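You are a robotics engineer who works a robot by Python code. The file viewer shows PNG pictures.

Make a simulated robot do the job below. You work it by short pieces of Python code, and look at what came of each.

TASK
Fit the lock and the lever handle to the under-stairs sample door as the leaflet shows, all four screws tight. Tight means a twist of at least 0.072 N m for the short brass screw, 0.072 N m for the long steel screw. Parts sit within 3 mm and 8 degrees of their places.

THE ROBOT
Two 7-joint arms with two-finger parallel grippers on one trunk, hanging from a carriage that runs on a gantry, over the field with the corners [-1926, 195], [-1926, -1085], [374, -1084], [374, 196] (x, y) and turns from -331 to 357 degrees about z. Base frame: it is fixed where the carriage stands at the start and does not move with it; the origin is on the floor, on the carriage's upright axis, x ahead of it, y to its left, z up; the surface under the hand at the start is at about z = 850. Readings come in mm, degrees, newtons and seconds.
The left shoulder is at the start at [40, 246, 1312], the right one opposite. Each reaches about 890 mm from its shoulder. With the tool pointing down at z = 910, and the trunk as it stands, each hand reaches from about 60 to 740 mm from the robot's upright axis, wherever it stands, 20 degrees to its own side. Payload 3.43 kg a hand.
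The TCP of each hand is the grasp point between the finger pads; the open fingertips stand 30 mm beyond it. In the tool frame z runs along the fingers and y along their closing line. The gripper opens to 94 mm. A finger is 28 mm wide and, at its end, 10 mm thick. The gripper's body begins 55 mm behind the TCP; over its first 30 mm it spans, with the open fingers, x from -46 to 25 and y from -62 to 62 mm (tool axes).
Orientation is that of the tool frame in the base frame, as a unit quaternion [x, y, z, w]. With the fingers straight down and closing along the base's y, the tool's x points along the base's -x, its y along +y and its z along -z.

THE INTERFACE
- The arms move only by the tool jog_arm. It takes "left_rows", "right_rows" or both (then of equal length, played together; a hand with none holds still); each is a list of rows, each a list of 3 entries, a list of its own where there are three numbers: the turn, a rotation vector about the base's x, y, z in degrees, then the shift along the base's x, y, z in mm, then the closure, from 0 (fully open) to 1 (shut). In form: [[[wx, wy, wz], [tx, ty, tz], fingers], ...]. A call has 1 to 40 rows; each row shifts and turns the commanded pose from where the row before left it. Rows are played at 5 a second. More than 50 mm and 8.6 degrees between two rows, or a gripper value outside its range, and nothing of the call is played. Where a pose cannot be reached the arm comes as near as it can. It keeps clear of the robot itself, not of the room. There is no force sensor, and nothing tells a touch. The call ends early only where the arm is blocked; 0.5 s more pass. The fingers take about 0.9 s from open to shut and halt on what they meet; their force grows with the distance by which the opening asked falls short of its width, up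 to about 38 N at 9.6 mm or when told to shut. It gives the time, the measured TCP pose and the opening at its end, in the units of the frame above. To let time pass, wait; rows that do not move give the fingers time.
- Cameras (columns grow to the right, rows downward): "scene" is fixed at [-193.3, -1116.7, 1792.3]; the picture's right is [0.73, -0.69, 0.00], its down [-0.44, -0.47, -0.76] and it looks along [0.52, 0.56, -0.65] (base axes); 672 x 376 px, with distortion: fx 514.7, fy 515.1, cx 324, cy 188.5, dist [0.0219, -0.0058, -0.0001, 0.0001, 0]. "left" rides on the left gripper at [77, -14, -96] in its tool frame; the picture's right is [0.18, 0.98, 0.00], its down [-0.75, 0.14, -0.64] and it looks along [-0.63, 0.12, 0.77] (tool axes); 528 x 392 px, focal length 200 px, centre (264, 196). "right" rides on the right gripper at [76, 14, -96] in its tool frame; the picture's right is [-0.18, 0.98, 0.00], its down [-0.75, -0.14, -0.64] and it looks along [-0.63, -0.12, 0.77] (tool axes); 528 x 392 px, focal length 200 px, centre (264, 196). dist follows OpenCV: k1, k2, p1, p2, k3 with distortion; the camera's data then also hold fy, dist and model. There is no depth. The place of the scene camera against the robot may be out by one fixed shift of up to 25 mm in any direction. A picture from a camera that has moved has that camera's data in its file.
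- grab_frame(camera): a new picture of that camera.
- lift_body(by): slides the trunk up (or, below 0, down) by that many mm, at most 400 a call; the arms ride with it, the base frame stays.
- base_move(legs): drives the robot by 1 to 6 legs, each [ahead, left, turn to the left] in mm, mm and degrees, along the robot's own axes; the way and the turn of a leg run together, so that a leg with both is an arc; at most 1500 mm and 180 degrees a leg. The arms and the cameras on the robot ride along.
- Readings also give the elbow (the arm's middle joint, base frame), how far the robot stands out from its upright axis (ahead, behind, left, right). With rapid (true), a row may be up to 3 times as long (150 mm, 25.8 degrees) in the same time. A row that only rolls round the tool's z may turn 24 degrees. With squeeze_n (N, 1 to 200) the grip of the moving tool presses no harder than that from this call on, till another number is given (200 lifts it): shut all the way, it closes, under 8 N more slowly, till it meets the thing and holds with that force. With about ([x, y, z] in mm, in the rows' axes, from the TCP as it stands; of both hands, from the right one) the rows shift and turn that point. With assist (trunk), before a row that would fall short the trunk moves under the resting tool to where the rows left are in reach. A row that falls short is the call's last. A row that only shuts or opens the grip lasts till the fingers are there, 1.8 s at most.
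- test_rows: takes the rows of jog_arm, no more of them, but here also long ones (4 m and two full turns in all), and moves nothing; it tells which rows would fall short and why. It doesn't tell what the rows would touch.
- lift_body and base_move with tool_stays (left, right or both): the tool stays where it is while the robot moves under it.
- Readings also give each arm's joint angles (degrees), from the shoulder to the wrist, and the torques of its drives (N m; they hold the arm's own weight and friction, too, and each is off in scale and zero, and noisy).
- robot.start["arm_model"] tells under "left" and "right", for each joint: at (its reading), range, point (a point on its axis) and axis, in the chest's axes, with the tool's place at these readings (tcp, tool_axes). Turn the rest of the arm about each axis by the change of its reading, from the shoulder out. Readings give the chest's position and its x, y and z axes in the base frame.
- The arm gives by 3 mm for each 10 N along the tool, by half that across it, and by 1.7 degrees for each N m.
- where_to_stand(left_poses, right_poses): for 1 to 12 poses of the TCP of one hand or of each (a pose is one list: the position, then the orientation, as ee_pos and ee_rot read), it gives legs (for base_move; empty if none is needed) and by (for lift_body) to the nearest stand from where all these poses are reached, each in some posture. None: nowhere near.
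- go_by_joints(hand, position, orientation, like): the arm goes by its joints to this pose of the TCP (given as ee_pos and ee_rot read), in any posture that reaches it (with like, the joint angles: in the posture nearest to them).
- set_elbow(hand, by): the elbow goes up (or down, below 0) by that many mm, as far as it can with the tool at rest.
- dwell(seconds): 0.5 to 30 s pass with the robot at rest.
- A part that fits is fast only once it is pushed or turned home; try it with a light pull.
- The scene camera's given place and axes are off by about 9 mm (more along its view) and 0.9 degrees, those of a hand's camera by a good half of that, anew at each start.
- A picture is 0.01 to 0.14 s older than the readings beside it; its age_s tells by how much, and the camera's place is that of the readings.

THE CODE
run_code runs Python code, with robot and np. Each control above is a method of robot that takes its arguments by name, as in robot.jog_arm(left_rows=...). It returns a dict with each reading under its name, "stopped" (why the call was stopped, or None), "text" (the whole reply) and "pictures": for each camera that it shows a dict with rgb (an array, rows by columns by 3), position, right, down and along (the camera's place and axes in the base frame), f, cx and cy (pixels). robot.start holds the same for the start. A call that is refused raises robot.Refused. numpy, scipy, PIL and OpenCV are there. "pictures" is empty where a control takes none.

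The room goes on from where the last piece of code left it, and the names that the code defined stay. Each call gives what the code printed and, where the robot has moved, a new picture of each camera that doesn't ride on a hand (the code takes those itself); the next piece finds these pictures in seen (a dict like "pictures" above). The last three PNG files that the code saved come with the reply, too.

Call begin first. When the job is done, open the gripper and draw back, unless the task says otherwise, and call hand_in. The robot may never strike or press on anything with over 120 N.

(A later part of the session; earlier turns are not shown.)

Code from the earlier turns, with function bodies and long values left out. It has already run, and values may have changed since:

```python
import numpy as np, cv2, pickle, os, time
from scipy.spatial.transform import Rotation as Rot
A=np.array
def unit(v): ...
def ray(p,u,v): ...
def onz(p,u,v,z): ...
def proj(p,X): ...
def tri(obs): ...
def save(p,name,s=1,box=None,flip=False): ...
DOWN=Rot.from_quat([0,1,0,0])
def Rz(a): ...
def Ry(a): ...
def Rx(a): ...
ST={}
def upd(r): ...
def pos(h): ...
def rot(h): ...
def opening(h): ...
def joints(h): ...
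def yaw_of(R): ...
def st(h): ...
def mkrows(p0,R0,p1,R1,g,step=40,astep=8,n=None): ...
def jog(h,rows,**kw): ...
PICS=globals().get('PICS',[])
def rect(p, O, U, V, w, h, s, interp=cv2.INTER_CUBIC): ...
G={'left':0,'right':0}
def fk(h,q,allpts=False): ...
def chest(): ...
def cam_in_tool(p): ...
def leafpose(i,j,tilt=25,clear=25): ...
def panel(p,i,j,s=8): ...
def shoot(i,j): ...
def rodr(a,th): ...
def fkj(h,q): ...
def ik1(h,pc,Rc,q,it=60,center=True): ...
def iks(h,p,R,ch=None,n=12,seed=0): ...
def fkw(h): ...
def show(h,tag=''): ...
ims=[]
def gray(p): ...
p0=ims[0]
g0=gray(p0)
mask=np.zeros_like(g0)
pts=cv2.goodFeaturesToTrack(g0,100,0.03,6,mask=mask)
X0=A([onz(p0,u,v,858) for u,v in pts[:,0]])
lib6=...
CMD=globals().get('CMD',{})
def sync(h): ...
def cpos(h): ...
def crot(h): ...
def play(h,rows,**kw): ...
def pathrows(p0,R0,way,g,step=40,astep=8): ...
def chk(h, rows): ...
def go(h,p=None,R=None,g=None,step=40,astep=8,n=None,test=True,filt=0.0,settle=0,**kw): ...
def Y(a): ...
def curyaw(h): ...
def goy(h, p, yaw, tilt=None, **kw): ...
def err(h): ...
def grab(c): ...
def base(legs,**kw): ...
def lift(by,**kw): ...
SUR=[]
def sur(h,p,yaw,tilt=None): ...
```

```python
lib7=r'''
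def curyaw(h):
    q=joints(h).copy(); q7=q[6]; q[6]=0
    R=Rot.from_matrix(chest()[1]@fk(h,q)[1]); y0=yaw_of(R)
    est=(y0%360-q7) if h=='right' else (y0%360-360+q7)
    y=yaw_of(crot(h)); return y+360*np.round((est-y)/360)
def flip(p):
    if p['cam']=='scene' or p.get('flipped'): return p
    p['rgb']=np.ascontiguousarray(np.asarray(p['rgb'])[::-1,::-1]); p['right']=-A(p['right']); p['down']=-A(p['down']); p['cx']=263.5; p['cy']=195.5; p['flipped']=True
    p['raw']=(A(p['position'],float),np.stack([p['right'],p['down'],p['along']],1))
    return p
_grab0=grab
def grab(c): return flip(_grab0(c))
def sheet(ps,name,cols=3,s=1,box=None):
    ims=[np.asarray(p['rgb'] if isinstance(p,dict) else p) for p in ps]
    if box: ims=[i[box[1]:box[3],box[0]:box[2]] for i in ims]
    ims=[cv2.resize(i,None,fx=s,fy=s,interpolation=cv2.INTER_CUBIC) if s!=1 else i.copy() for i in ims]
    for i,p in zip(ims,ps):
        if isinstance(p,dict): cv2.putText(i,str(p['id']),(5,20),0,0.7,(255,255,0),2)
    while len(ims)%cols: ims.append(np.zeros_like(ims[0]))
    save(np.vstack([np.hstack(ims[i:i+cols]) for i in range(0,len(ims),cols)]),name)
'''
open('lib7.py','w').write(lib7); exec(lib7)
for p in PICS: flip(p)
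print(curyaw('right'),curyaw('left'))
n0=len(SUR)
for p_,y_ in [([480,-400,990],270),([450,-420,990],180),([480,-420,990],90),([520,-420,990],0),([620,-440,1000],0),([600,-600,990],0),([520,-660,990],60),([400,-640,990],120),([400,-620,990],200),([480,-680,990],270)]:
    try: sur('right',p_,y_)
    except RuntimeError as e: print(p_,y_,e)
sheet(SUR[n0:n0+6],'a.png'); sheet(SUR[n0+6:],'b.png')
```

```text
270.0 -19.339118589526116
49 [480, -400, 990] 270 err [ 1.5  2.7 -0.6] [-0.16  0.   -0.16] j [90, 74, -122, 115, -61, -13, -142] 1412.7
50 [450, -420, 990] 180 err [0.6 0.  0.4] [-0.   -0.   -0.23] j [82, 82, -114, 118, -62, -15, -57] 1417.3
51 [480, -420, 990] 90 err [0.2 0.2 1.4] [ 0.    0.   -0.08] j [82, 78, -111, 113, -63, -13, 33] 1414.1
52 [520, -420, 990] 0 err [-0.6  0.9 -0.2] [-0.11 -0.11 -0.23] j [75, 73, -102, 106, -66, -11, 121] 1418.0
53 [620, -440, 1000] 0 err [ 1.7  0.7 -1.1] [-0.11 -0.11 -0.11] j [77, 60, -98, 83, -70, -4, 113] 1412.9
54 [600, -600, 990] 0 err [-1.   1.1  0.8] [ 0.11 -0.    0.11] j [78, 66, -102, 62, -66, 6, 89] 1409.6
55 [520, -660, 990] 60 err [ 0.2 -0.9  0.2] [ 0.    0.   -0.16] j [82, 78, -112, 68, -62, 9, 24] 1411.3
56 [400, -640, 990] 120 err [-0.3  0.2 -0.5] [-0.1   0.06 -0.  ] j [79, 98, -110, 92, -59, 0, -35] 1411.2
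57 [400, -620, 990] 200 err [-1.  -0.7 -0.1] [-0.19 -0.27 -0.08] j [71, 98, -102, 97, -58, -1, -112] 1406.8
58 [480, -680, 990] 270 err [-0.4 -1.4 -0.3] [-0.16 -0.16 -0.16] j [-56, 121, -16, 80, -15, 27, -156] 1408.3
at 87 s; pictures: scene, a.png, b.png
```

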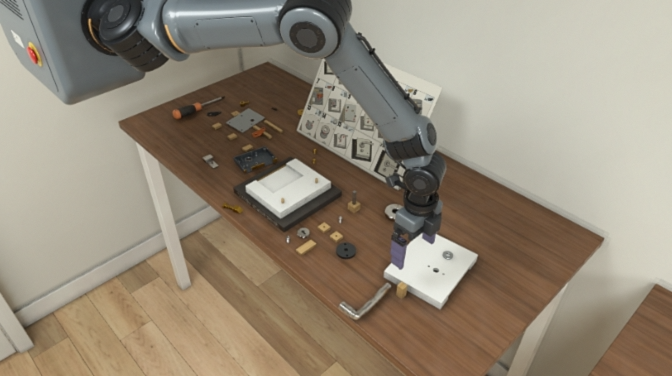

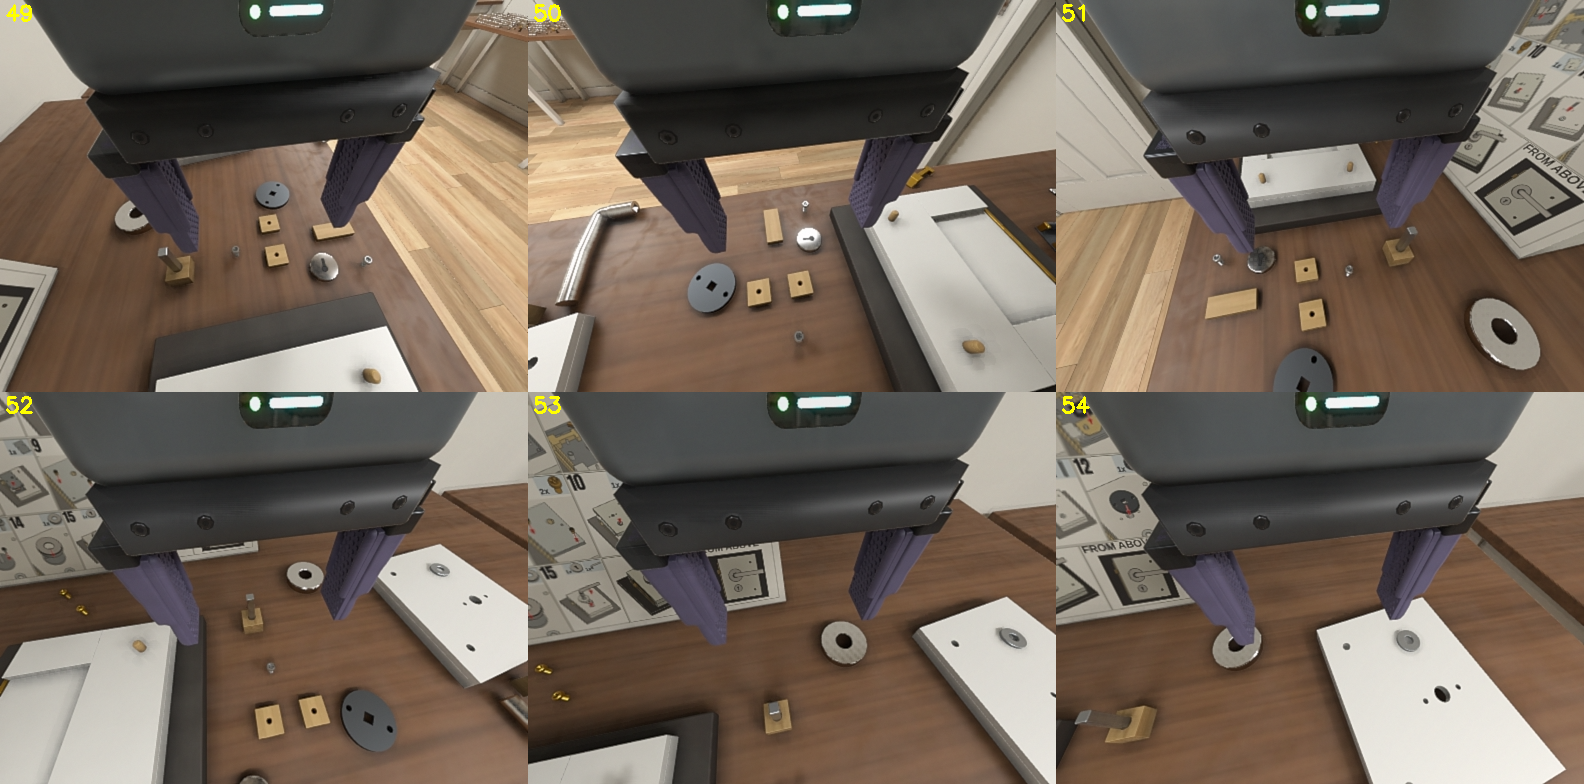

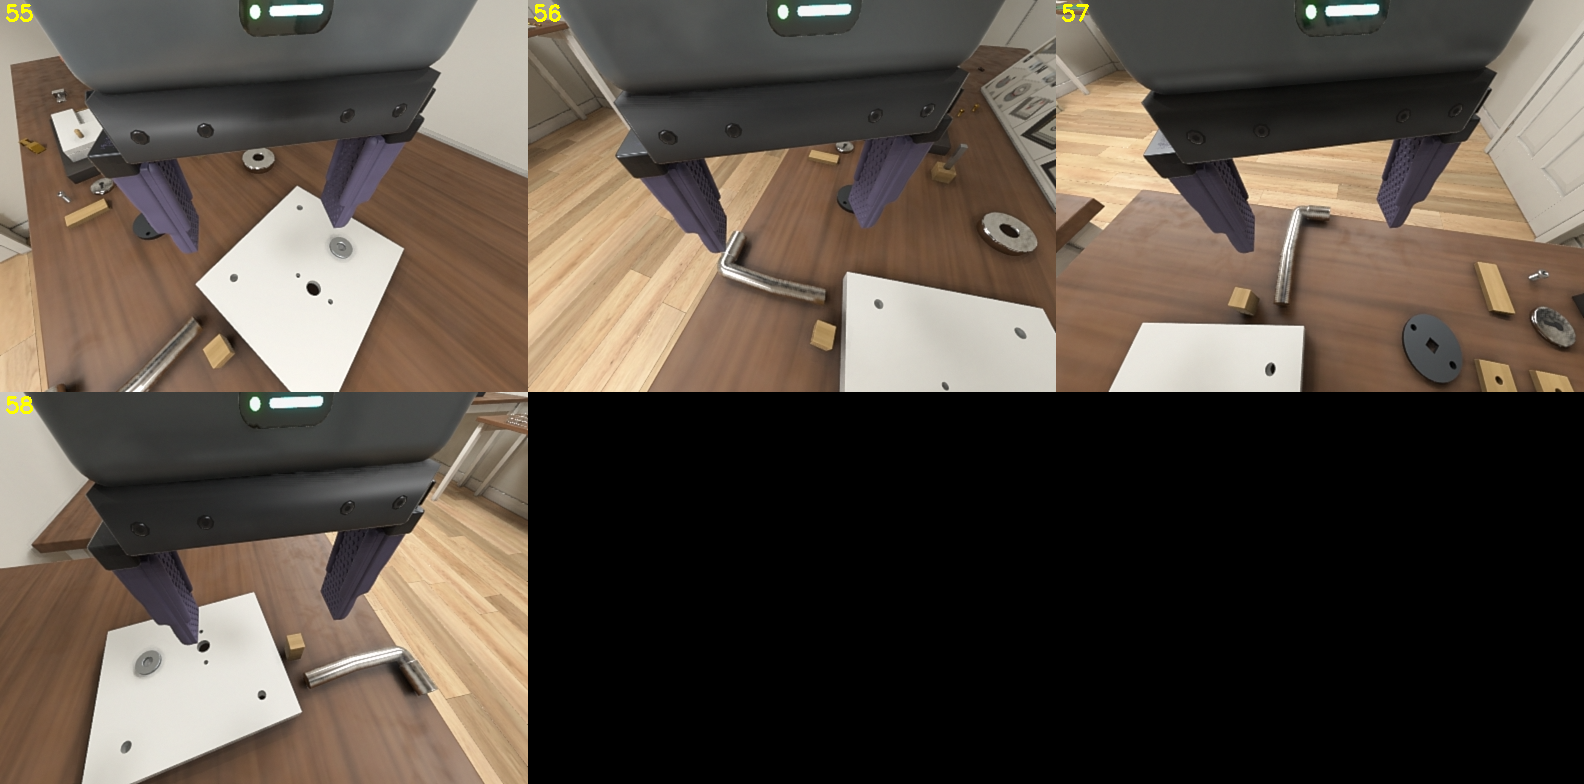

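```python
def byjoints(h,p,R,like):
    r=upd(robot.go_by_joints(hand=h,position=[float(x) for x in p],orientation=R.as_quat().tolist(),like=[float(x) for x in like])); sync(h); CMD[h]=[A(p,float),R]; st(h); return r
goy('right',[520,-520,1120],200); st('right')
byjoints('right',[540,-450,1130],Y(140),[100,60,-120,105,-62,0,-10])
n0=len(SUR)
for p_,y_ in [([480,200,990],-30),([580,200,990],-30),([680,180,990],-30),([680,150,990],-90),([600,120,990],-140),([600,200,990],-180),([520,100,990],-220),([520,50,990],-270),([560,0,990],-180),([450,0,990],-90),([520,0,990],-20)]:
    try: sur('left',p_,y_)
    except RuntimeError as e: print(p_,y_,e)
sheet(SUR[n0:n0+6],'a.png'); sheet(SUR[n0+6:],'b.png')
```

```text
right pos [ 519.5 -520.3 1120.4] yaw -160.2 z [0.004, -0.001, -1.0] open 94.1 j [-24.8, 123.2, -8.0, 108.7, -46.6, 17.5, -78.5] t 88.9
right pos [ 540.2 -451.  1130.4] yaw 140.0 z [0.006, -0.0, -1.0] open 94.1 j [113.0, 76.7, -119.1, 109.7, -81.6, 2.5, -18.0] t 94.4
59 [480, 200, 990] -30 err [-0.9 -0.2 -0.5] [-0.05  0.25 -0.13] j [93, 40, -125, 122, -60, -15, 138] 1407.3
60 [580, 200, 990] -30 err [ 0.2  0.5 -0.5] [-0.05  0.25 -0.13] j [94, 34, -125, 103, -57, -4, 127] 1410.3
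61 [680, 180, 990] -30 err [-1.2 -1.4 -2.6] [-0.13  0.39 -0.13] j [91, 22, -122, 78, -59, 7, 117] 1410.3
62 [680, 150, 990] -90 err [-2.2 -0.3  1. ] [0.   0.16 0.  ] j [93, 17, -127, 78, -55, 10, 63] 1410.5
63 [600, 120, 990] -140 err [-1.6 -0.  -1.1] [-0.11 -0.04 -0.27] j [97, 18, -128, 96, -53, 2, 26] 1406.0
64 [600, 200, 990] -180 err [-1.  -0.5 -1. ] [-0.11 -0.   -0.23] j [94, 32, -125, 99, -57, -1, -25] 1407.9
65 [520, 100, 990] -220 err [-0.4 -1.7 -4.2] [ 0.39 -0.26  0.01] j [94, 19, -125, 109, -57, -8, -43] 1407.9
66 [520, 50, 990] -270 err [-1.7 -1.  -2.2] [-0.   -0.32 -0.08] j [95, 10, -126, 105, -54, -4, -87] 1410.2
67 [560, 0, 990] -180 err [-0.2 -0.7 -0.7] [ 0.23  0.11 -0.11] j [84, 7, -111, 89, -69, -6, -7] 1410.6
68 [450, 0, 990] -90 err [-2.2  0.4  0.1] [ 0.24  0.24 -0.08] j [83, 7, -112, 110, -70, -14, 101] 1408.8
69 [520, 0, 990] -20 err [-1.2 -0.9  0.1] [0.02 0.11 0.3 ] j [80, 9, -107, 96, -73, -12, 157] 1412.0
at 117 s; pictures: scene, a.png, b.png
```

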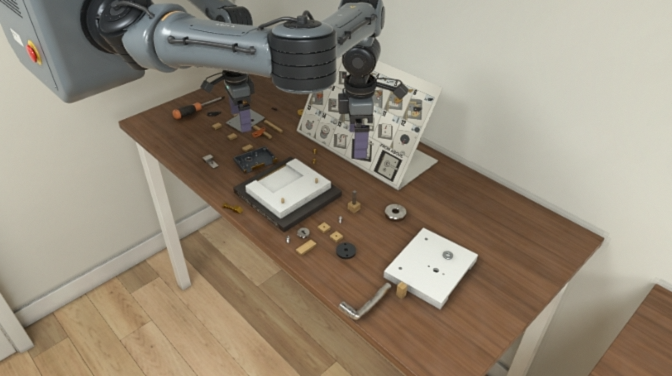

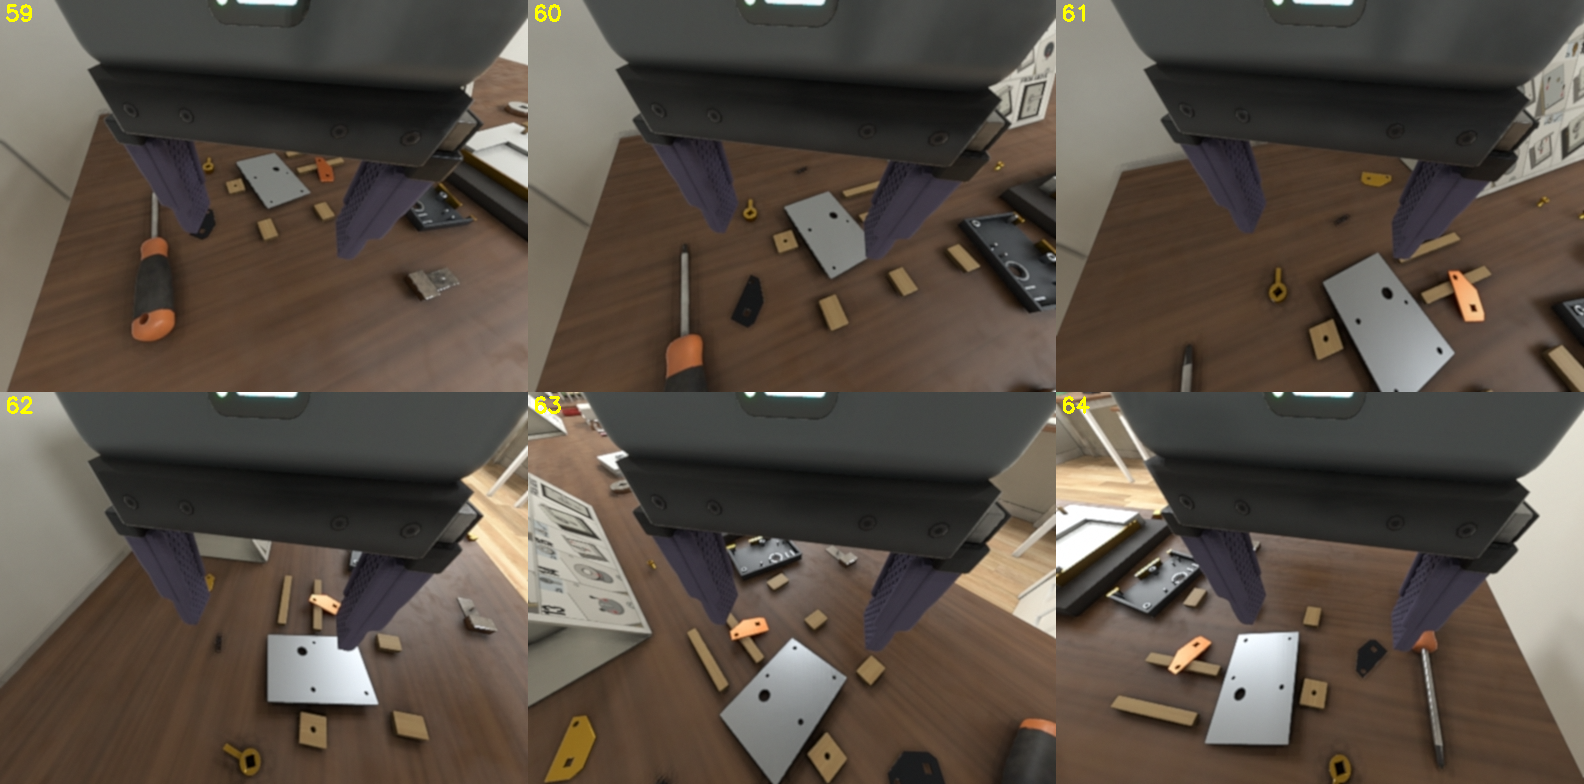

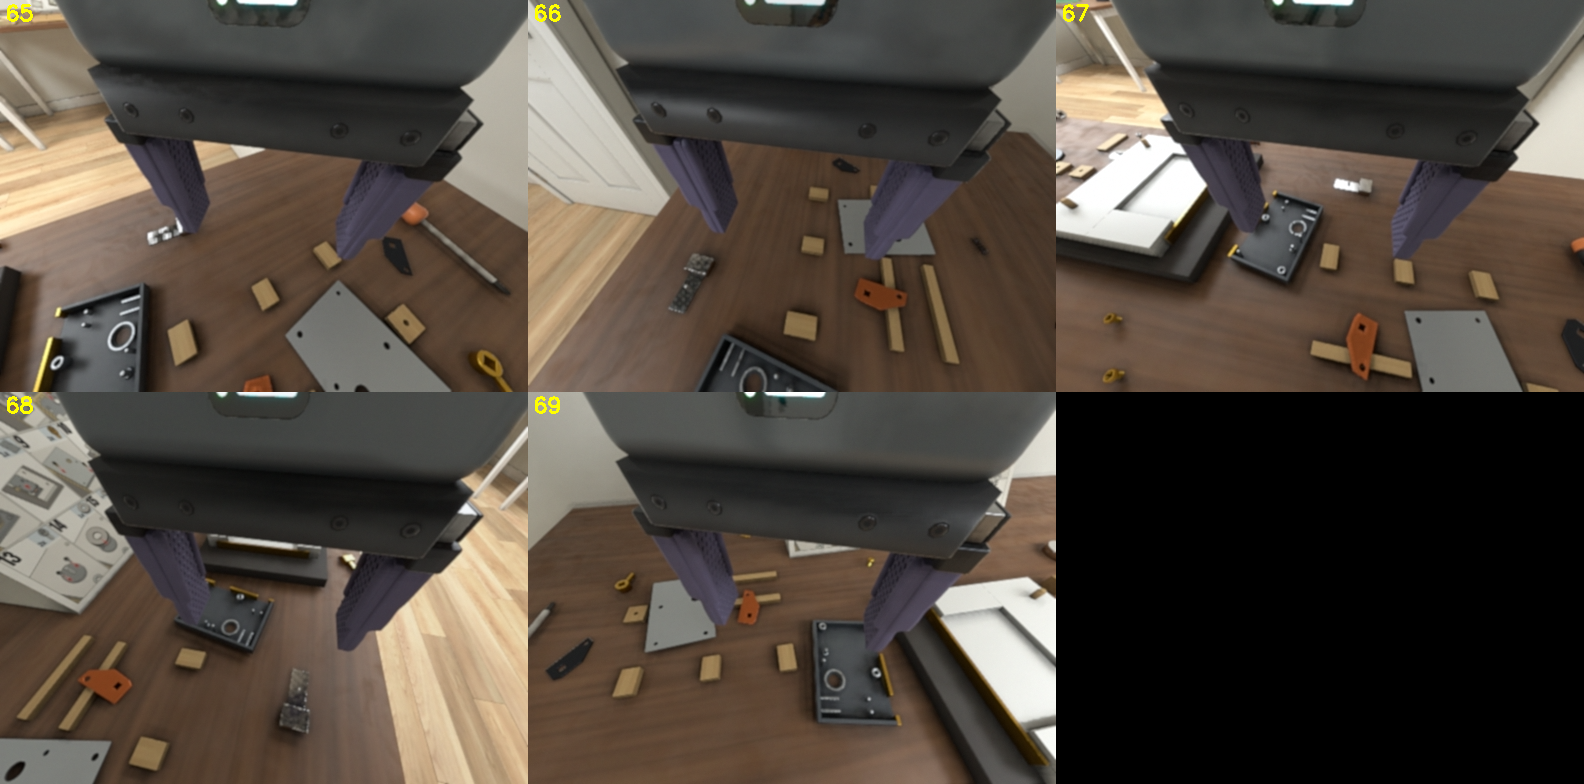

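```python
lib8=r'''
def ortho(p,c,size,z,s=4,yaw=0,grid=10,label=True,marks=None):
    # top view, up = direction yaw (0: +x), left = +y
    if np.isscalar(size): size=(size,size)
    ex=A([np.cos(np.radians(yaw)),np.sin(np.radians(yaw)),0]); ey=A([-ex[1],ex[0],0])
    C=A([c[0],c[1],z],float); w,h=size
    im=rect(p,C+ex*h/2+ey*w/2,-ey,-ex,w,h,s).copy()
    if grid:
        ox,oy=(c[0],c[1]) if yaw==0 else (0,0)
        for gx in np.arange(np.ceil((ox-h/2)/grid)*grid,ox+h/2,grid):
            v=int((ox+h/2-gx)*s); cv2.line(im,(0,v),(8,v),(0,255,255),1)
            if grid*s>=30 or gx%(2*grid)==0: cv2.putText(im,'%d'%gx,(10,v+4),0,0.38,(0,255,255),1)
            for gy in np.arange(np.ceil((oy-w/2)/grid)*grid,oy+w/2,grid):
                u=int((oy+w/2-gy)*s)
                if 0<=v<im.shape[0] and 0<=u<im.shape[1]: im[v,u]=(0,255,255)
        for gy in np.arange(np.ceil((oy-w/2)/grid)*grid,oy+w/2,grid):
            u=int((oy+w/2-gy)*s); cv2.line(im,(u,0),(u,8),(0,255,255),1)
            if grid*s>=40 or gy%(2*grid)==0: cv2.putText(im,'%d'%gy,(u-14,20),0,0.38,(0,255,255),1)
    if marks is not None:
        for m in marks:
            m=np.atleast_2d(A(m,float))
            if m.shape[1]==3:
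                o=A(p['position']); m=o+(m-o)*((z-o[2])/(m[:,2]-o[2]))[:,None]
            d=m[:,:2]-C[:2]; uv=np.c_[(w/2-d@ey[:2])*s-.5,(h/2-d@ex[:2])*s-.5]
            if len(uv)==1: cv2.drawMarker(im,tuple(int(round(x)) for x in uv[0]),(0,255,0),cv2.MARKER_CROSS,9,1)
            else: cv2.polylines(im,[np.round(uv*16).astype(np.int32)],False,(0,255,0),1,cv2.LINE_AA,4)
    if label: cv2.putText(im,str(p['id']),(im.shape[1]-50,im.shape[0]-8),0,0.6,(255,255,0),2)
    return im
'''
open('lib8.py','w').write(lib8); exec(lib8)
P=PICS
sheet([ortho(P[i],(500,-210),220,885,3) for i in (39,42,45,48)],'a.png',2)
sheet([ortho(P[i],(620,120),(400,300),850,2,grid=20) for i in (60,61,64,67)],'b.png',2)
```

```text
at 117 s; pictures: a.png, b.png
```

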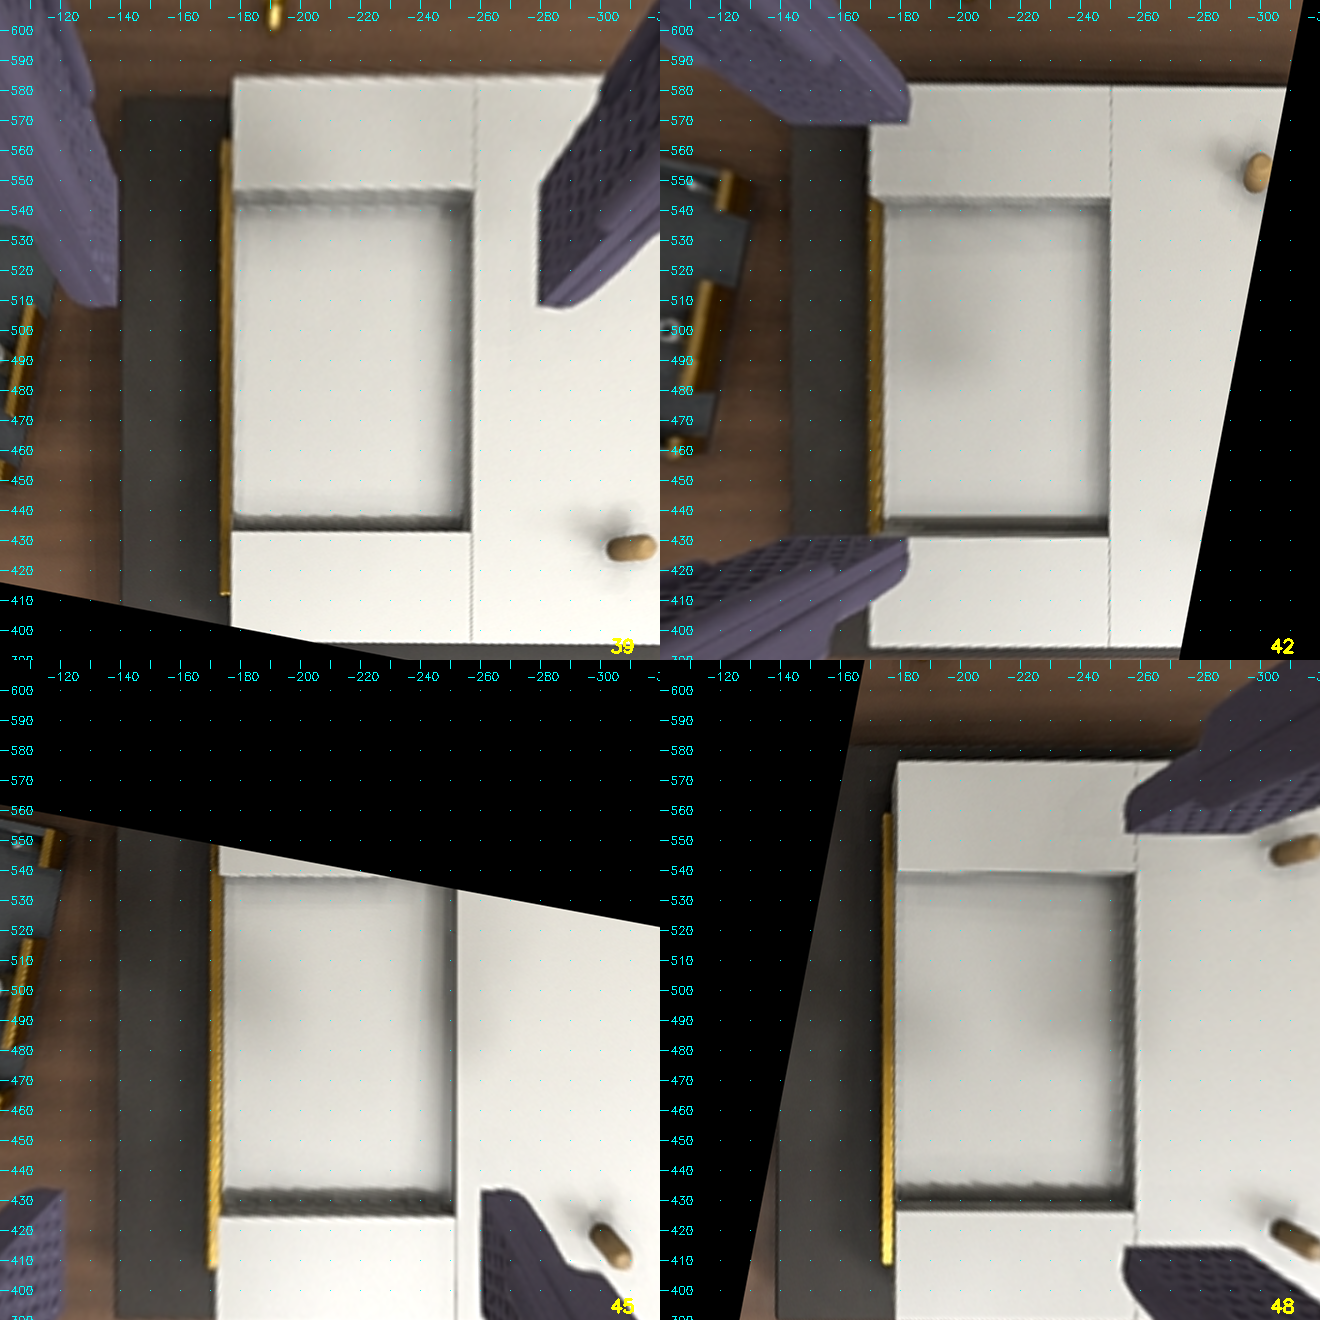

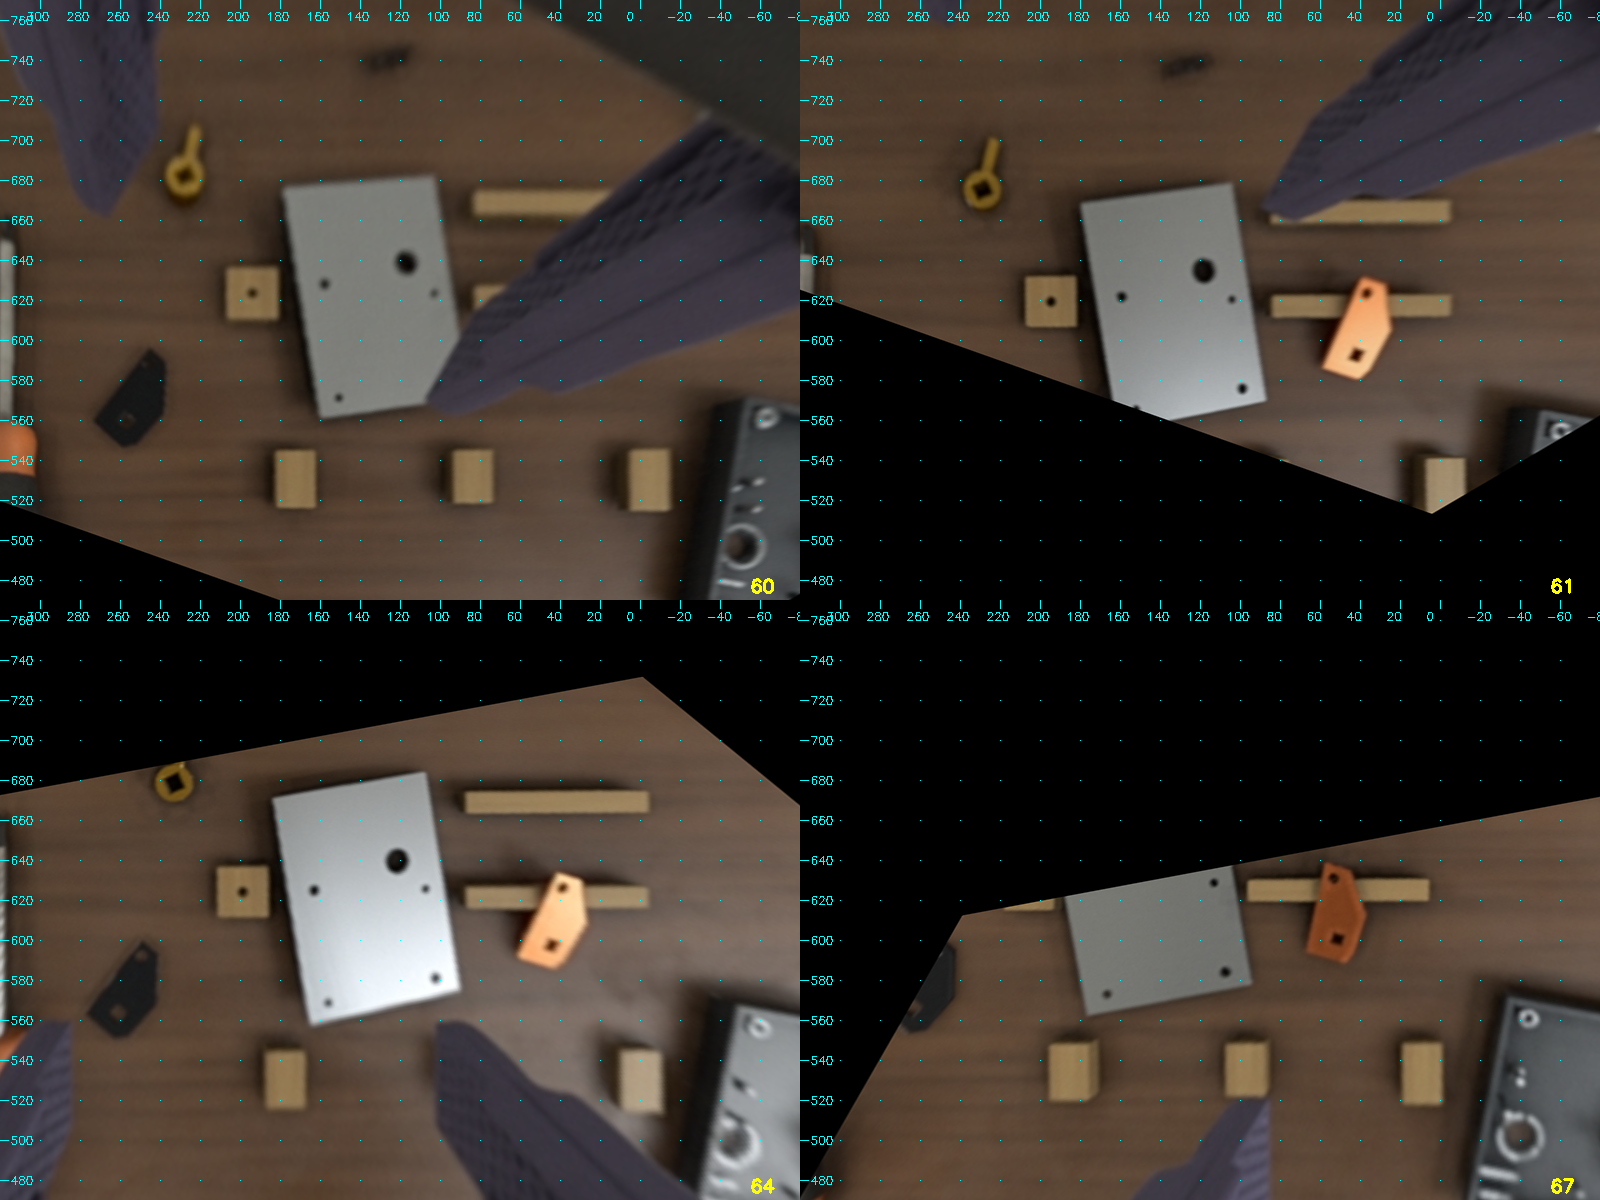

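```python
goy('left',[480,150,1080],-100)
base([[0,-190,0]])
st('left');st('right')
def sur2(h,p,yaw,w):
    goy(h,None if False else p,yaw,test=True) if abs(curyaw(h)-yaw)>100 else None
    go(h,p,Rot.from_rotvec(np.radians(w))*Y(yaw),settle=2); q=grab(h); SUR.append(q); e=err(h); print(q['id'],p,yaw,'err',e[0],e[1],'j',np.round(joints(h)).astype(int).tolist(),ST['chest position'][2]); return q
goy('left',[480,120,1080],-100)
n0=len(SUR)
for p_,y_,w_ in [([500,-260,1000],140,[0,0,0]),([480,-230,980],100,[25,0,0]),([480,-230,980],100,[-18,0,0]),([480,-230,980],100,[0,-25,0]),([470,-240,980],180,[0,25,0]),([470,-240,980],180,[0,-25,0]),([520,-240,980],45,[0,-25,0]),([520,-240,980],45,[0,20,0]),([520,-240,980],45,[25,0,0])]:
    try: sur2('right',p_,y_,w_)
    except RuntimeError as e: print(p_,y_,e)
sheet(SUR[n0:],'a.png',s=0.8)
```

```text
base [138.6, -189.1, 0.1] [137.2, -191.4, 1410.5]
left pos [ 478.5  -43.  1080. ] yaw -99.9 z [0.001, -0.002, -1.0] open 94.1 j [97.8, 35.2, -112.4, 128.4, -71.7, -5.8, 80.9] t 121.4
right pos [ 540.5 -641.6 1130. ] yaw 140.0 z [0.002, -0.001, -1.0] open 94.1 j [117.0, 75.9, -124.2, 109.8, -80.3, 3.3, -17.5] t 121.4
70 [500, -260, 1000] 140 err [-1.7 -1.2 -1.9] [-0.04 -0.11  0.01] j [89, 18, -117, 111, -64, -11, 41] 1412.2
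71 [480, -230, 980] 100 err [-0.4  0.   0.8] [-0.26  0.16  0.17] j [74, 35, -110, 116, -44, -16, 59] 1412.2
72 [480, -230, 980] 100 err [ 1.5 -0.8 -0.1] [-0.14  0.01 -0.22] j [88, -4, -122, 98, -76, -2, 92] 1411.9
73 [480, -230, 980] 100 err [-0.9 -0.5  0.1] [ 0.13 -0.16  0.09] j [90, 0, -129, 118, -66, -40, 108] 1411.9
74 [470, -240, 980] 180 err [0.8 1.6 1. ] [ 0.25 -0.18  0.06] j [92, 8, -128, 97, -53, 23, -3] 1411.2
75 [470, -240, 980] 180 err [0.4 0.8 1.3] [ 0.02 -0.07 -0.11] j [92, -1, -131, 120, -65, -40, 31] 1412.6
76 [520, -240, 980] 45 err [0.5 0.2 1. ] [-0.19 -0.11 -0.22] j [82, 13, -117, 113, -71, -43, 146] 1410.3
77 [520, -240, 980] 45 err [0.6 1.  0.1] [-0.28 -0.05  0.06] j [82, 12, -112, 86, -72, 13, 120] 1411.9
78 [520, -240, 980] 45 err [ 0.9 -0.3 -0.6] [-0.14 -0.02  0.3 ] j [76, 35, -109, 109, -44, -10, 111] 1412.2
at 145 s; pictures: scene, a.png
```

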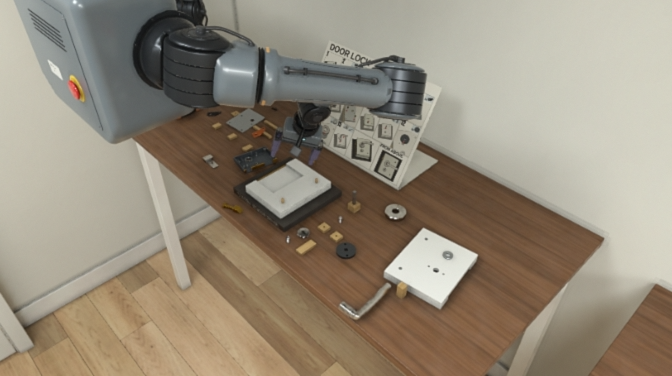

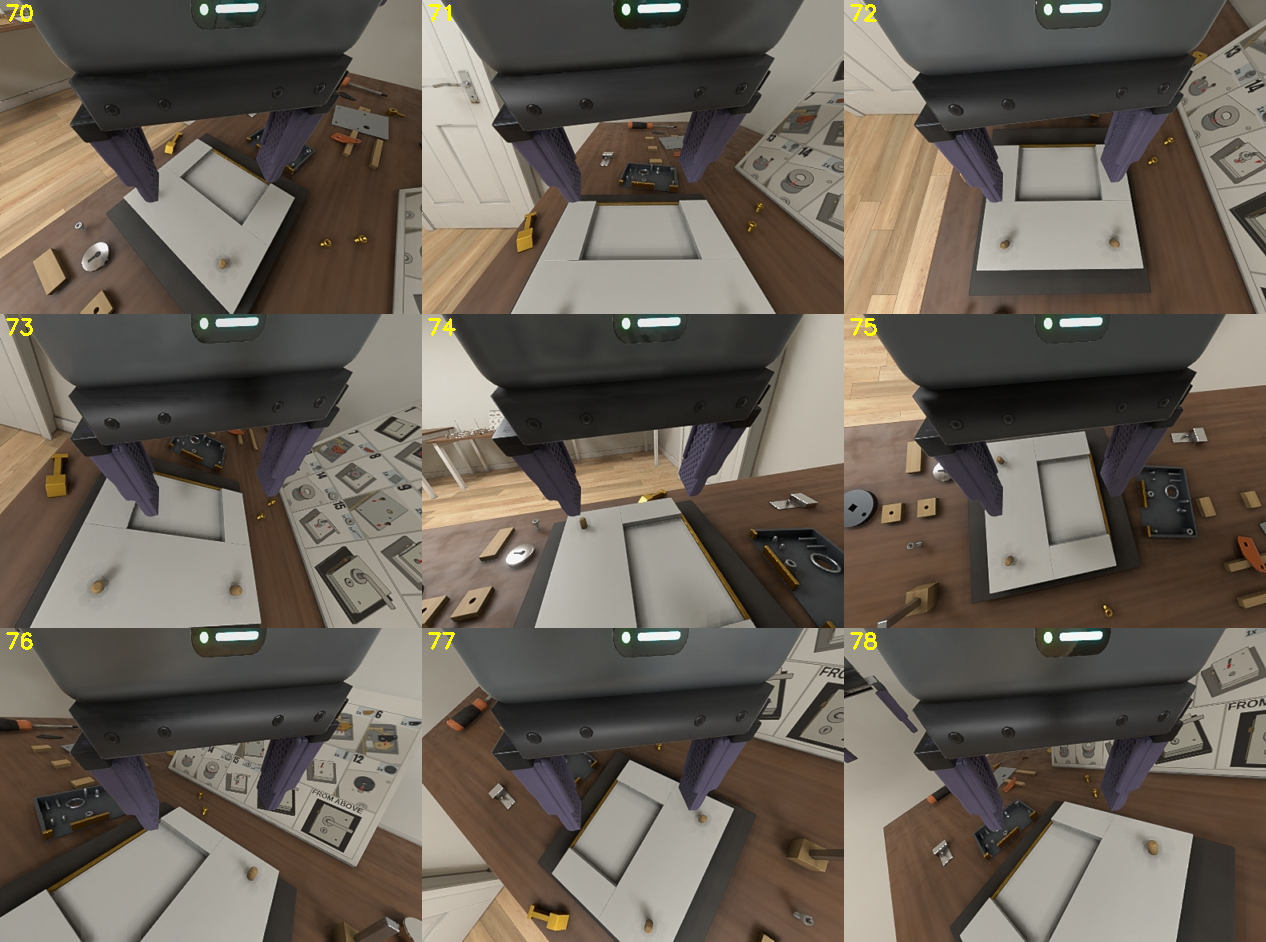

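```python
goy('right',[480,-500,1060],90)
n0=len(SUR)
for p_,y_,w_ in [([490,-160,980],-100,[0,0,0]),([480,-200,980],-100,[-25,0,0]),([480,-200,980],-100,[12,0,0]),([480,-200,980],-100,[0,-25,0]),([470,-200,980],-180,[0,25,0]),([470,-200,980],-180,[0,-25,0]),([470,-200,980],-180,[0,0,0]),([490,-220,980],-260,[0,0,0]),([520,-200,980],-45,[0,-25,0]),([520,-200,980],-45,[0,20,0]),([520,-200,980],-45,[-25,0,0]),([520,-220,980],-30,[0,0,0])]:
    try: sur2('left',p_,y_,w_)
    except RuntimeError as e: print(p_,y_,e)
goy('left',[480,60,1060],-90)
sheet(SUR[n0:],'a.png',4,s=0.7)
```

```text
79 [490, -160, 980] -100 err [-0.6 -1.5 -1.4] [-0.09 -0.07  0.1 ] j [82, 12, -114, 104, -67, -14, 81] 1420.1
80 [480, -200, 980] -100 err [-0.1 -0.8 -2.2] [-0.02 -0.    0.11] j [74, 26, -111, 110, -42, -17, 63] 1419.9
81 [480, -200, 980] -100 err [ 0.2 -0.5 -0.5] [-0.11 -0.07  0.05] j [85, -6, -118, 94, -74, -5, 90] 1420.3
82 [480, -200, 980] -100 err [-0.  -2.2  0. ] [-0.1  -0.07  0.17] j [85, -5, -124, 110, -71, -38, 107] 1420.3
83 [470, -200, 980] -180 err [-0.9  0.3  1. ] [-0.22  0.07  0.05] j [92, -2, -130, 90, -49, 28, 2] 1417.5
84 [470, -200, 980] -180 err [ 0.7 -0.9 -0.3] [0.09 0.29 0.14] j [91, -9, -128, 112, -67, -35, 32] 1412.3
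85 [470, -200, 980] -180 err [ 0.5 -0.7  0.6] [-0.11 -0.11 -0.  ] j [90, 1, -122, 105, -59, -8, 11] 1412.3
86 [490, -220, 980] -260 err [ 1.3 -1.   0.5] [ 0.24  0.1  -0.02] j [96, -5, -128, 100, -51, 0, -67] 1410.7
87 [520, -200, 980] -45 err [2.7 0.  0.9] [-0.36  0.12  0.25] j [80, 3, -115, 105, -73, -41, 148] 1413.3
88 [520, -200, 980] -45 err [2.3 0.4 0.7] [-0.06 -0.02  0.11] j [82, 2, -112, 79, -71, 16, 122] 1414.5
89 [520, -200, 980] -45 err [2.5 0.3 0.5] [-0.07 -0.08  0.19] j [77, 26, -110, 105, -43, -11, 117] 1414.0
90 [520, -220, 980] -30 err [ 2.1 -0.8 -0.9] [-0.2  -0.3  -0.13] j [80, 4, -108, 91, -71, -11, 147] 1414.0
at 177 s; pictures: scene, a.png
```

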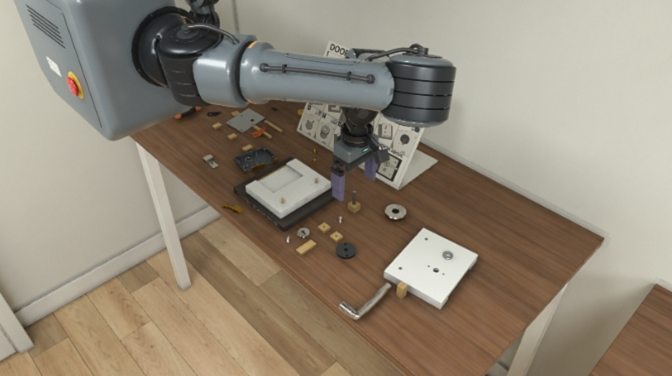

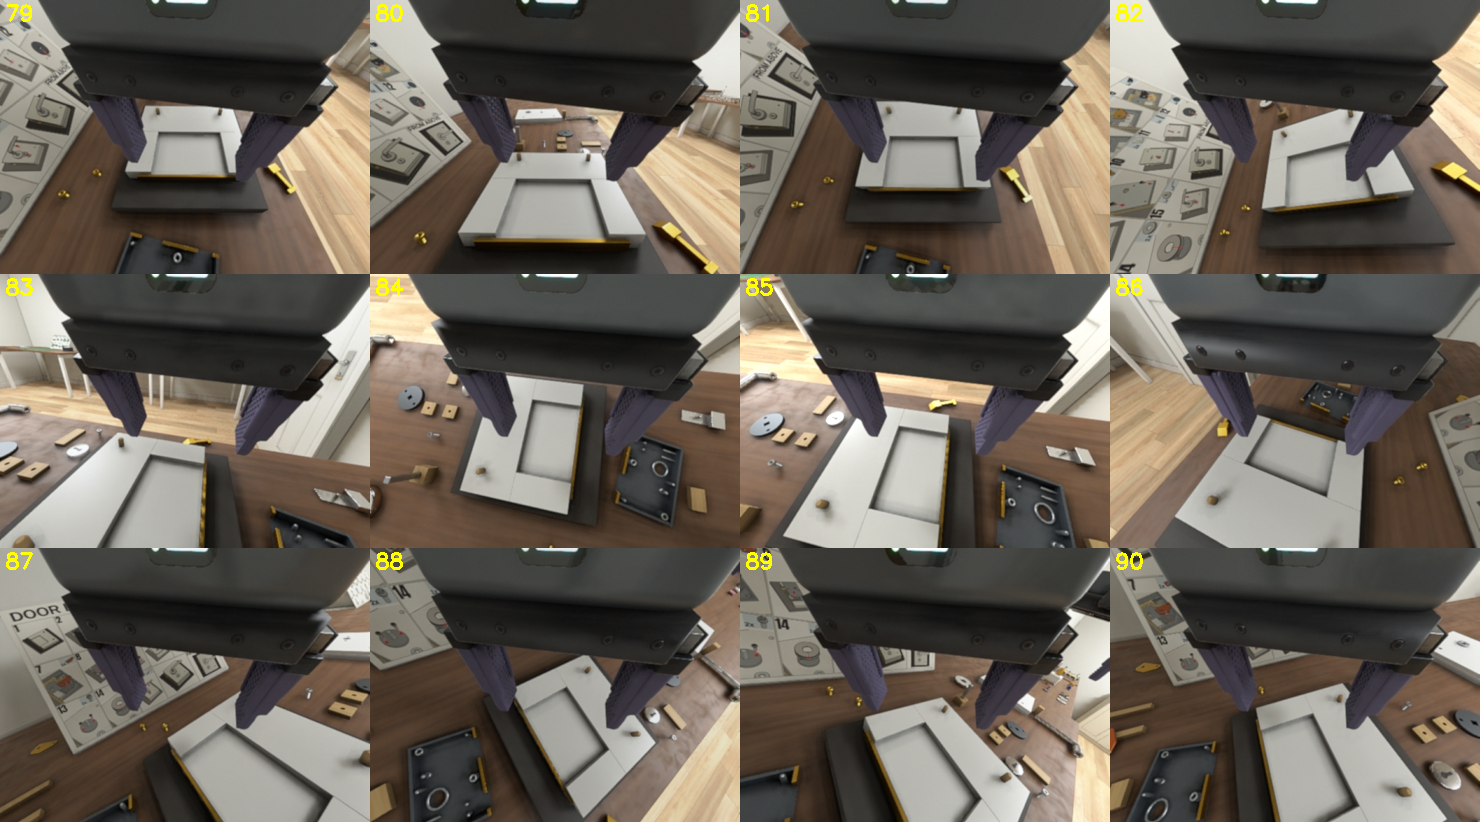

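```python
lib9=r'''
from scipy.ndimage import gaussian_filter1d, map_coordinates
CAL=globals().get('CAL',{'left':np.zeros(7),'right':np.zeros(7)})   # dx,dy,dz (camera axes), wx,wy,wz (deg), df
def rv(w): return cv2.Rodrigues(np.radians(A(w,float)))[0]
def campose(p,cal=None,d=None):
    if cal is None: cal=CAL[p['cam']]
    if d is None: d=p.get('d',np.zeros(6))
    t,R=p['raw']; t=t+R@cal[:3]; R=R@rv(cal[3:6])
    return t+d[:3], rv(d[3:6])@R, 200.5+cal[6]
def applycal(p):
    if p['cam']=='scene': return p
    if 'Rn' not in p:
        U,_,Vt=np.linalg.svd(p['raw'][1]); p['raw']=(p['raw'][0],U@Vt); p['Rn']=1
    t,R,f=campose(p); p['position']=t; p['right'],p['down'],p['along']=R.T; p['f']=f; return p
def grab(c): return applycal(flip(_grab0(c)))
def prj(cp,X):
    t,R,f=cp; Y_=(X-t)@R; return np.c_[263.5+f*Y_[:,0]/Y_[:,2],195.5+f*Y_[:,1]/Y_[:,2]],Y_[:,2]
def seg(a,b,n=None,m=0.08,pol=0,ds=4):
    a=A(a,float);b=A(b,float); 
    s=np.linspace(m,1-m,n)[:,None]
    return np.c_[a+(b-a)*s,np.tile(unit(b-a),(n,1)),np.full(n,pol)]
def poly(V,n,pol=0,m=0.12,skip=()):
    return np.vstack([seg(V[i],V[(i+1)%len(V)],n if np.isscalar(n) else n[i],m,pol) for i in range(len(V)) if i not in skip])
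def circ(c,r,n=16,pol=0,a0=0,a1=360):
    a=np.radians(a0+(a1-a0)*(np.arange(n)+.5)/n); z=np.zeros(n)
    return np.c_[A(c,float)+r*np.c_[np.cos(a),np.sin(a),z],-np.sin(a),np.cos(a),z,np.full(n,pol)]
def box(x0,x1,y0,y1,z,n,pol=0,skip=(),m=.12): return poly([[x0,y0,z],[x1,y0,z],[x1,y1,z],[x0,y1,z]],n,pol,m,skip)
def xf(E,t,R):
    E=A(E,float).copy(); E[:,:3]=E[:,:3]@R.T+A(t,float)
    if E.shape[1]>3: E[:,3:6]=E[:,3:6]@R.T
    return E
def rz(a): return rv([0,0,a])
def gmask(p):
    if 'mask' in p: return p['mask']
    im=np.asarray(p['rgb']).astype(int); m=np.zeros(im.shape[:2],np.uint8)
    if p['cam']=='right': pl=[(0,0),(528,0),(470,0),(445,66),(445,100),(430,145),(340,143),(135,170),(100,182),(84,160),(82,90),(30,0)]
    else: pl=[(0,0),(528,0),(497,0),(470,90),(486,130),(465,182),(420,175),(200,150),(110,148),(100,120),(86,65),(60,0)]
    cv2.fillPoly(m,[A(pl,np.int32)],1)
    pu=((im[...,2]>im[...,1]*1.13+2)&(im[...,0]>im[...,1]*0.97)&(im[...,2]>im[...,0]*1.02)).astype(np.uint8); pu[290:]=0
    pu=cv2.morphologyEx(pu,cv2.MORPH_OPEN,np.ones((3,3),np.uint8)); pu=cv2.morphologyEx(pu,cv2.MORPH_CLOSE,np.ones((7,7),np.uint8))
    p['fmask']=pu
    m|=cv2.dilate(pu,np.ones((5,5),np.uint8)); m[:2]=1;m[-2:]=1;m[:,:2]=1;m[:,-2:]=1
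    p['mask']=m; return m
def measure(p,cp,E,r=3,thr=4,usemask=True):
    uv,z=prj(cp,E[:,:3]); uv2,_=prj(cp,E[:,:3]+E[:,3:6]*0.1)
    tg=uv2-uv; tg/=np.linalg.norm(tg,axis=1)[:,None]+1e-9; nn=np.c_[tg[:,1],-tg[:,0]]   # nn: to the left of the direction, seen from above
    ok=(z>20)&(uv[:,0]>3)&(uv[:,0]<524)&(uv[:,1]>3)&(uv[:,1]<388)
    if usemask:
        m=gmask(p); ui=np.clip(np.round(np.nan_to_num(uv)).astype(int),0,[527,391]); ok&=m[ui[:,1],ui[:,0]]==0
    if 'excl' in p: 
        ui=np.clip(np.round(np.nan_to_num(uv)).astype(int),0,[527,391]); ok&=p['excl'][ui[:,1],ui[:,0]]==0
    idx=np.where(ok)[0]
    if len(idx)==0: return idx,np.zeros((0,2)),np.zeros((0,2))
    uv=uv[idx];nn=nn[idx];tg=tg[idx]; s=np.arange(-r-1.5,r+1.51,0.25)
    if 'fl' not in p: p['fl']=np.asarray(p['rgb'],np.float32)
    pr=0
    for k in(-1,0,1):
        Q=(uv[:,None]+nn[:,None]*s[None,:,None]+tg[:,None]*k*0.8).astype(np.float32)
        pr=pr+cv2.remap(p['fl'],Q[...,0],Q[...,1],cv2.INTER_CUBIC,borderMode=cv2.BORDER_REPLICATE)/3
    d=gaussian_filter1d(pr,1.6,axis=1,order=1)*4
    mag=np.sqrt((d**2).mean(2)); pol=E[idx,6]
    mag=np.where((pol[:,None]!=0)&(np.sign(d.sum(2))!=pol[:,None]),0,mag)
    pk=np.zeros_like(mag,bool); pk[:,1:-1]=(mag[:,1:-1]>=mag[:,:-2])&(mag[:,1:-1]>mag[:,2:]); pk&=np.abs(s)<=r
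    sc=np.where(pk,mag*np.exp(-0.5*(s/(r*0.9))**2),0); j=np.clip(sc.argmax(1),1,len(s)-2); I=np.arange(len(j))
    a,b,c=mag[I,j-1],mag[I,j],mag[I,j+1]; off=s[j]+0.25*np.clip(0.5*(a-c)/(a-2*b+c-1e-9),-1,1)
    g=(sc[I,j]>0)&(b>thr)
    return idx[g],(uv+nn*off[:,None])[g],nn[g]
def fit(pics,model,par,free,sched=(4,3,2,1.5),fitcal=(),fitd=False,prior=None,dsig=(0.7,0.12),sig=0.3,thr=4,verbose=True,usemask=True,calsig=(5,1,0.3)):
    par=dict(par); par0=dict(par); prior=prior or {}
    nf=len(free); cams=list(fitcal); N=nf+7*len(cams)+(6*len(pics) if fitd else 0)
    for p in pics: p.setdefault('d',np.zeros(6))
    for r in sched:
        obs=[measure(p,campose(p),model(par,p),r,thr,usemask) for p in pics]
        for it in range(3):
            H=np.eye(N)*1e-6; b=np.zeros(N); allr=[]
            for k,(p,(idx,tg,nn)) in enumerate(zip(pics,obs)):
                if fitd:
                    o=nf+7*len(cams)+6*k; w=1/np.r_[[dsig[0]]*3,[dsig[1]]*3]**2; H[o:o+6,o:o+6]+=np.diag(w); b[o:o+6]-=w*(p['d']-p.get('d0',0))
                if len(idx)==0: allr.append(np.zeros(0)); continue
                cp=campose(p); X=model(par,p)[idx,:3]
                f=lambda cp,X:((prj(cp,X)[0]-tg)*nn).sum(1)
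                r0=f(cp,X); J=[];cols=[]
                for i,nm in enumerate(free):
                    q=dict(par); q[nm]+=0.01; J.append((f(cp,model(q,p)[idx,:3])-r0)/0.01); cols.append(i)
                if p['cam'] in cams:
                    for i in range(7):
                        c=CAL[p['cam']].copy(); c[i]+=0.01; J.append((f(campose(p,cal=c),X)-r0)/0.01); cols.append(nf+7*cams.index(p['cam'])+i)
                if fitd:
                    for i in range(6):
                        d=p['d'].copy(); d[i]+=0.01; J.append((f(campose(p,d=d),X)-r0)/0.01); cols.append(o+i)
                J=A(J).T; c_=max(sig,r*0.2); w=1/(1+(r0/c_/1.5)**2)/c_**2
                H[np.ix_(cols,cols)]+=J.T@(J*w[:,None]); b[cols]-=J.T@(w*r0); allr.append(r0)
            for i,nm in enumerate(free):
                s_=prior.get(nm,20); m_=par0[nm]
                if isinstance(s_,tuple): m_,s_=s_
                H[i,i]+=1/s_**2; b[i]-=(par[nm]-m_)/s_**2
            for j,c in enumerate(cams):
                o=nf+7*j; w=1/np.r_[[calsig[0]]*3,[calsig[1]]*3,calsig[2]]**2; H[o:o+7,o:o+7]+=np.diag(w); b[o:o+7]-=w*CAL[c]
            x=np.linalg.solve(H,b)
            for i,nm in enumerate(free): par[nm]+=x[i]
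            for j,c in enumerate(cams): CAL[c]=CAL[c]+x[nf+7*j:nf+7*j+7]
            if fitd:
                for k,p in enumerate(pics): o=nf+7*len(cams)+6*k; p['d']=p['d']+x[o:o+6]
    for p in pics: applycal(p)
    sd=np.sqrt(np.diag(np.linalg.inv(H))); ar=np.concatenate(allr)
    FIT.update(sd=sd,res=allr,obs=obs,n=len(ar),med=np.median(np.abs(ar)) if len(ar) else 9)
    if verbose:
        print('n',len(ar),'med|r| %.2f'%FIT['med'],' '.join('%s=%.2f(%.2f)'%(nm,par[nm],sd[i]) for i,nm in enumerate(free)))
        for j,c in enumerate(cams): print(c,CAL[c],sd[nf+7*j:nf+7*j+7])
    return par
FIT={}
def overlay(p,E,s=3,boxx=None,col=(0,255,0),obs=None,half=None,rad=1):
    uv,z=prj(campose(p),E[:,:3]) if p['cam']!='scene' else (proj(p,E[:,:3]),np.ones(len(E)))
    if boxx is None:
        if half:
            c=(uv.min(0)+uv.max(0))/2; hx,hy=(half,half) if np.isscalar(half) else half; boxx=(int(c[0]-hx),int(c[1]-hy),int(c[0]-hx)+2*hx,int(c[1]-hy)+2*hy)
        else: boxx=(0,0,528,392)
    M=A([[s,0,(-boxx[0]+.5)*s-.5],[0,s,(-boxx[1]+.5)*s-.5]],float)
    im=cv2.warpAffine(np.asarray(p['rgb'],np.uint8),M,(int((boxx[2]-boxx[0])*s),int((boxx[3]-boxx[1])*s)),flags=cv2.INTER_CUBIC)
    for pts,cc in ((uv[z>0],col),(obs,(255,0,0))):
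        if pts is None: continue
        for u in pts@M[:,:2].T+M[:,2]:
            if abs(u).max()<5000: cv2.circle(im,(int(round(u[0]*8)),int(round(u[1]*8))),int(8*rad),cc,-1,cv2.LINE_AA,3)
    cv2.putText(im,'%d (%d,%d)'%(p['id'],boxx[0],boxx[1]),(5,18),0,0.55,(255,255,0),1)
    return im
'''
open('lib9.py','w').write(lib9); exec(lib9)
for p in PICS: applycal(p)
sheet([ortho(P[i],(490,-240),260,885,2.5) for i in (72,75,77,84)],'a.png',2)
```

```text
at 177 s; pictures: a.png
```

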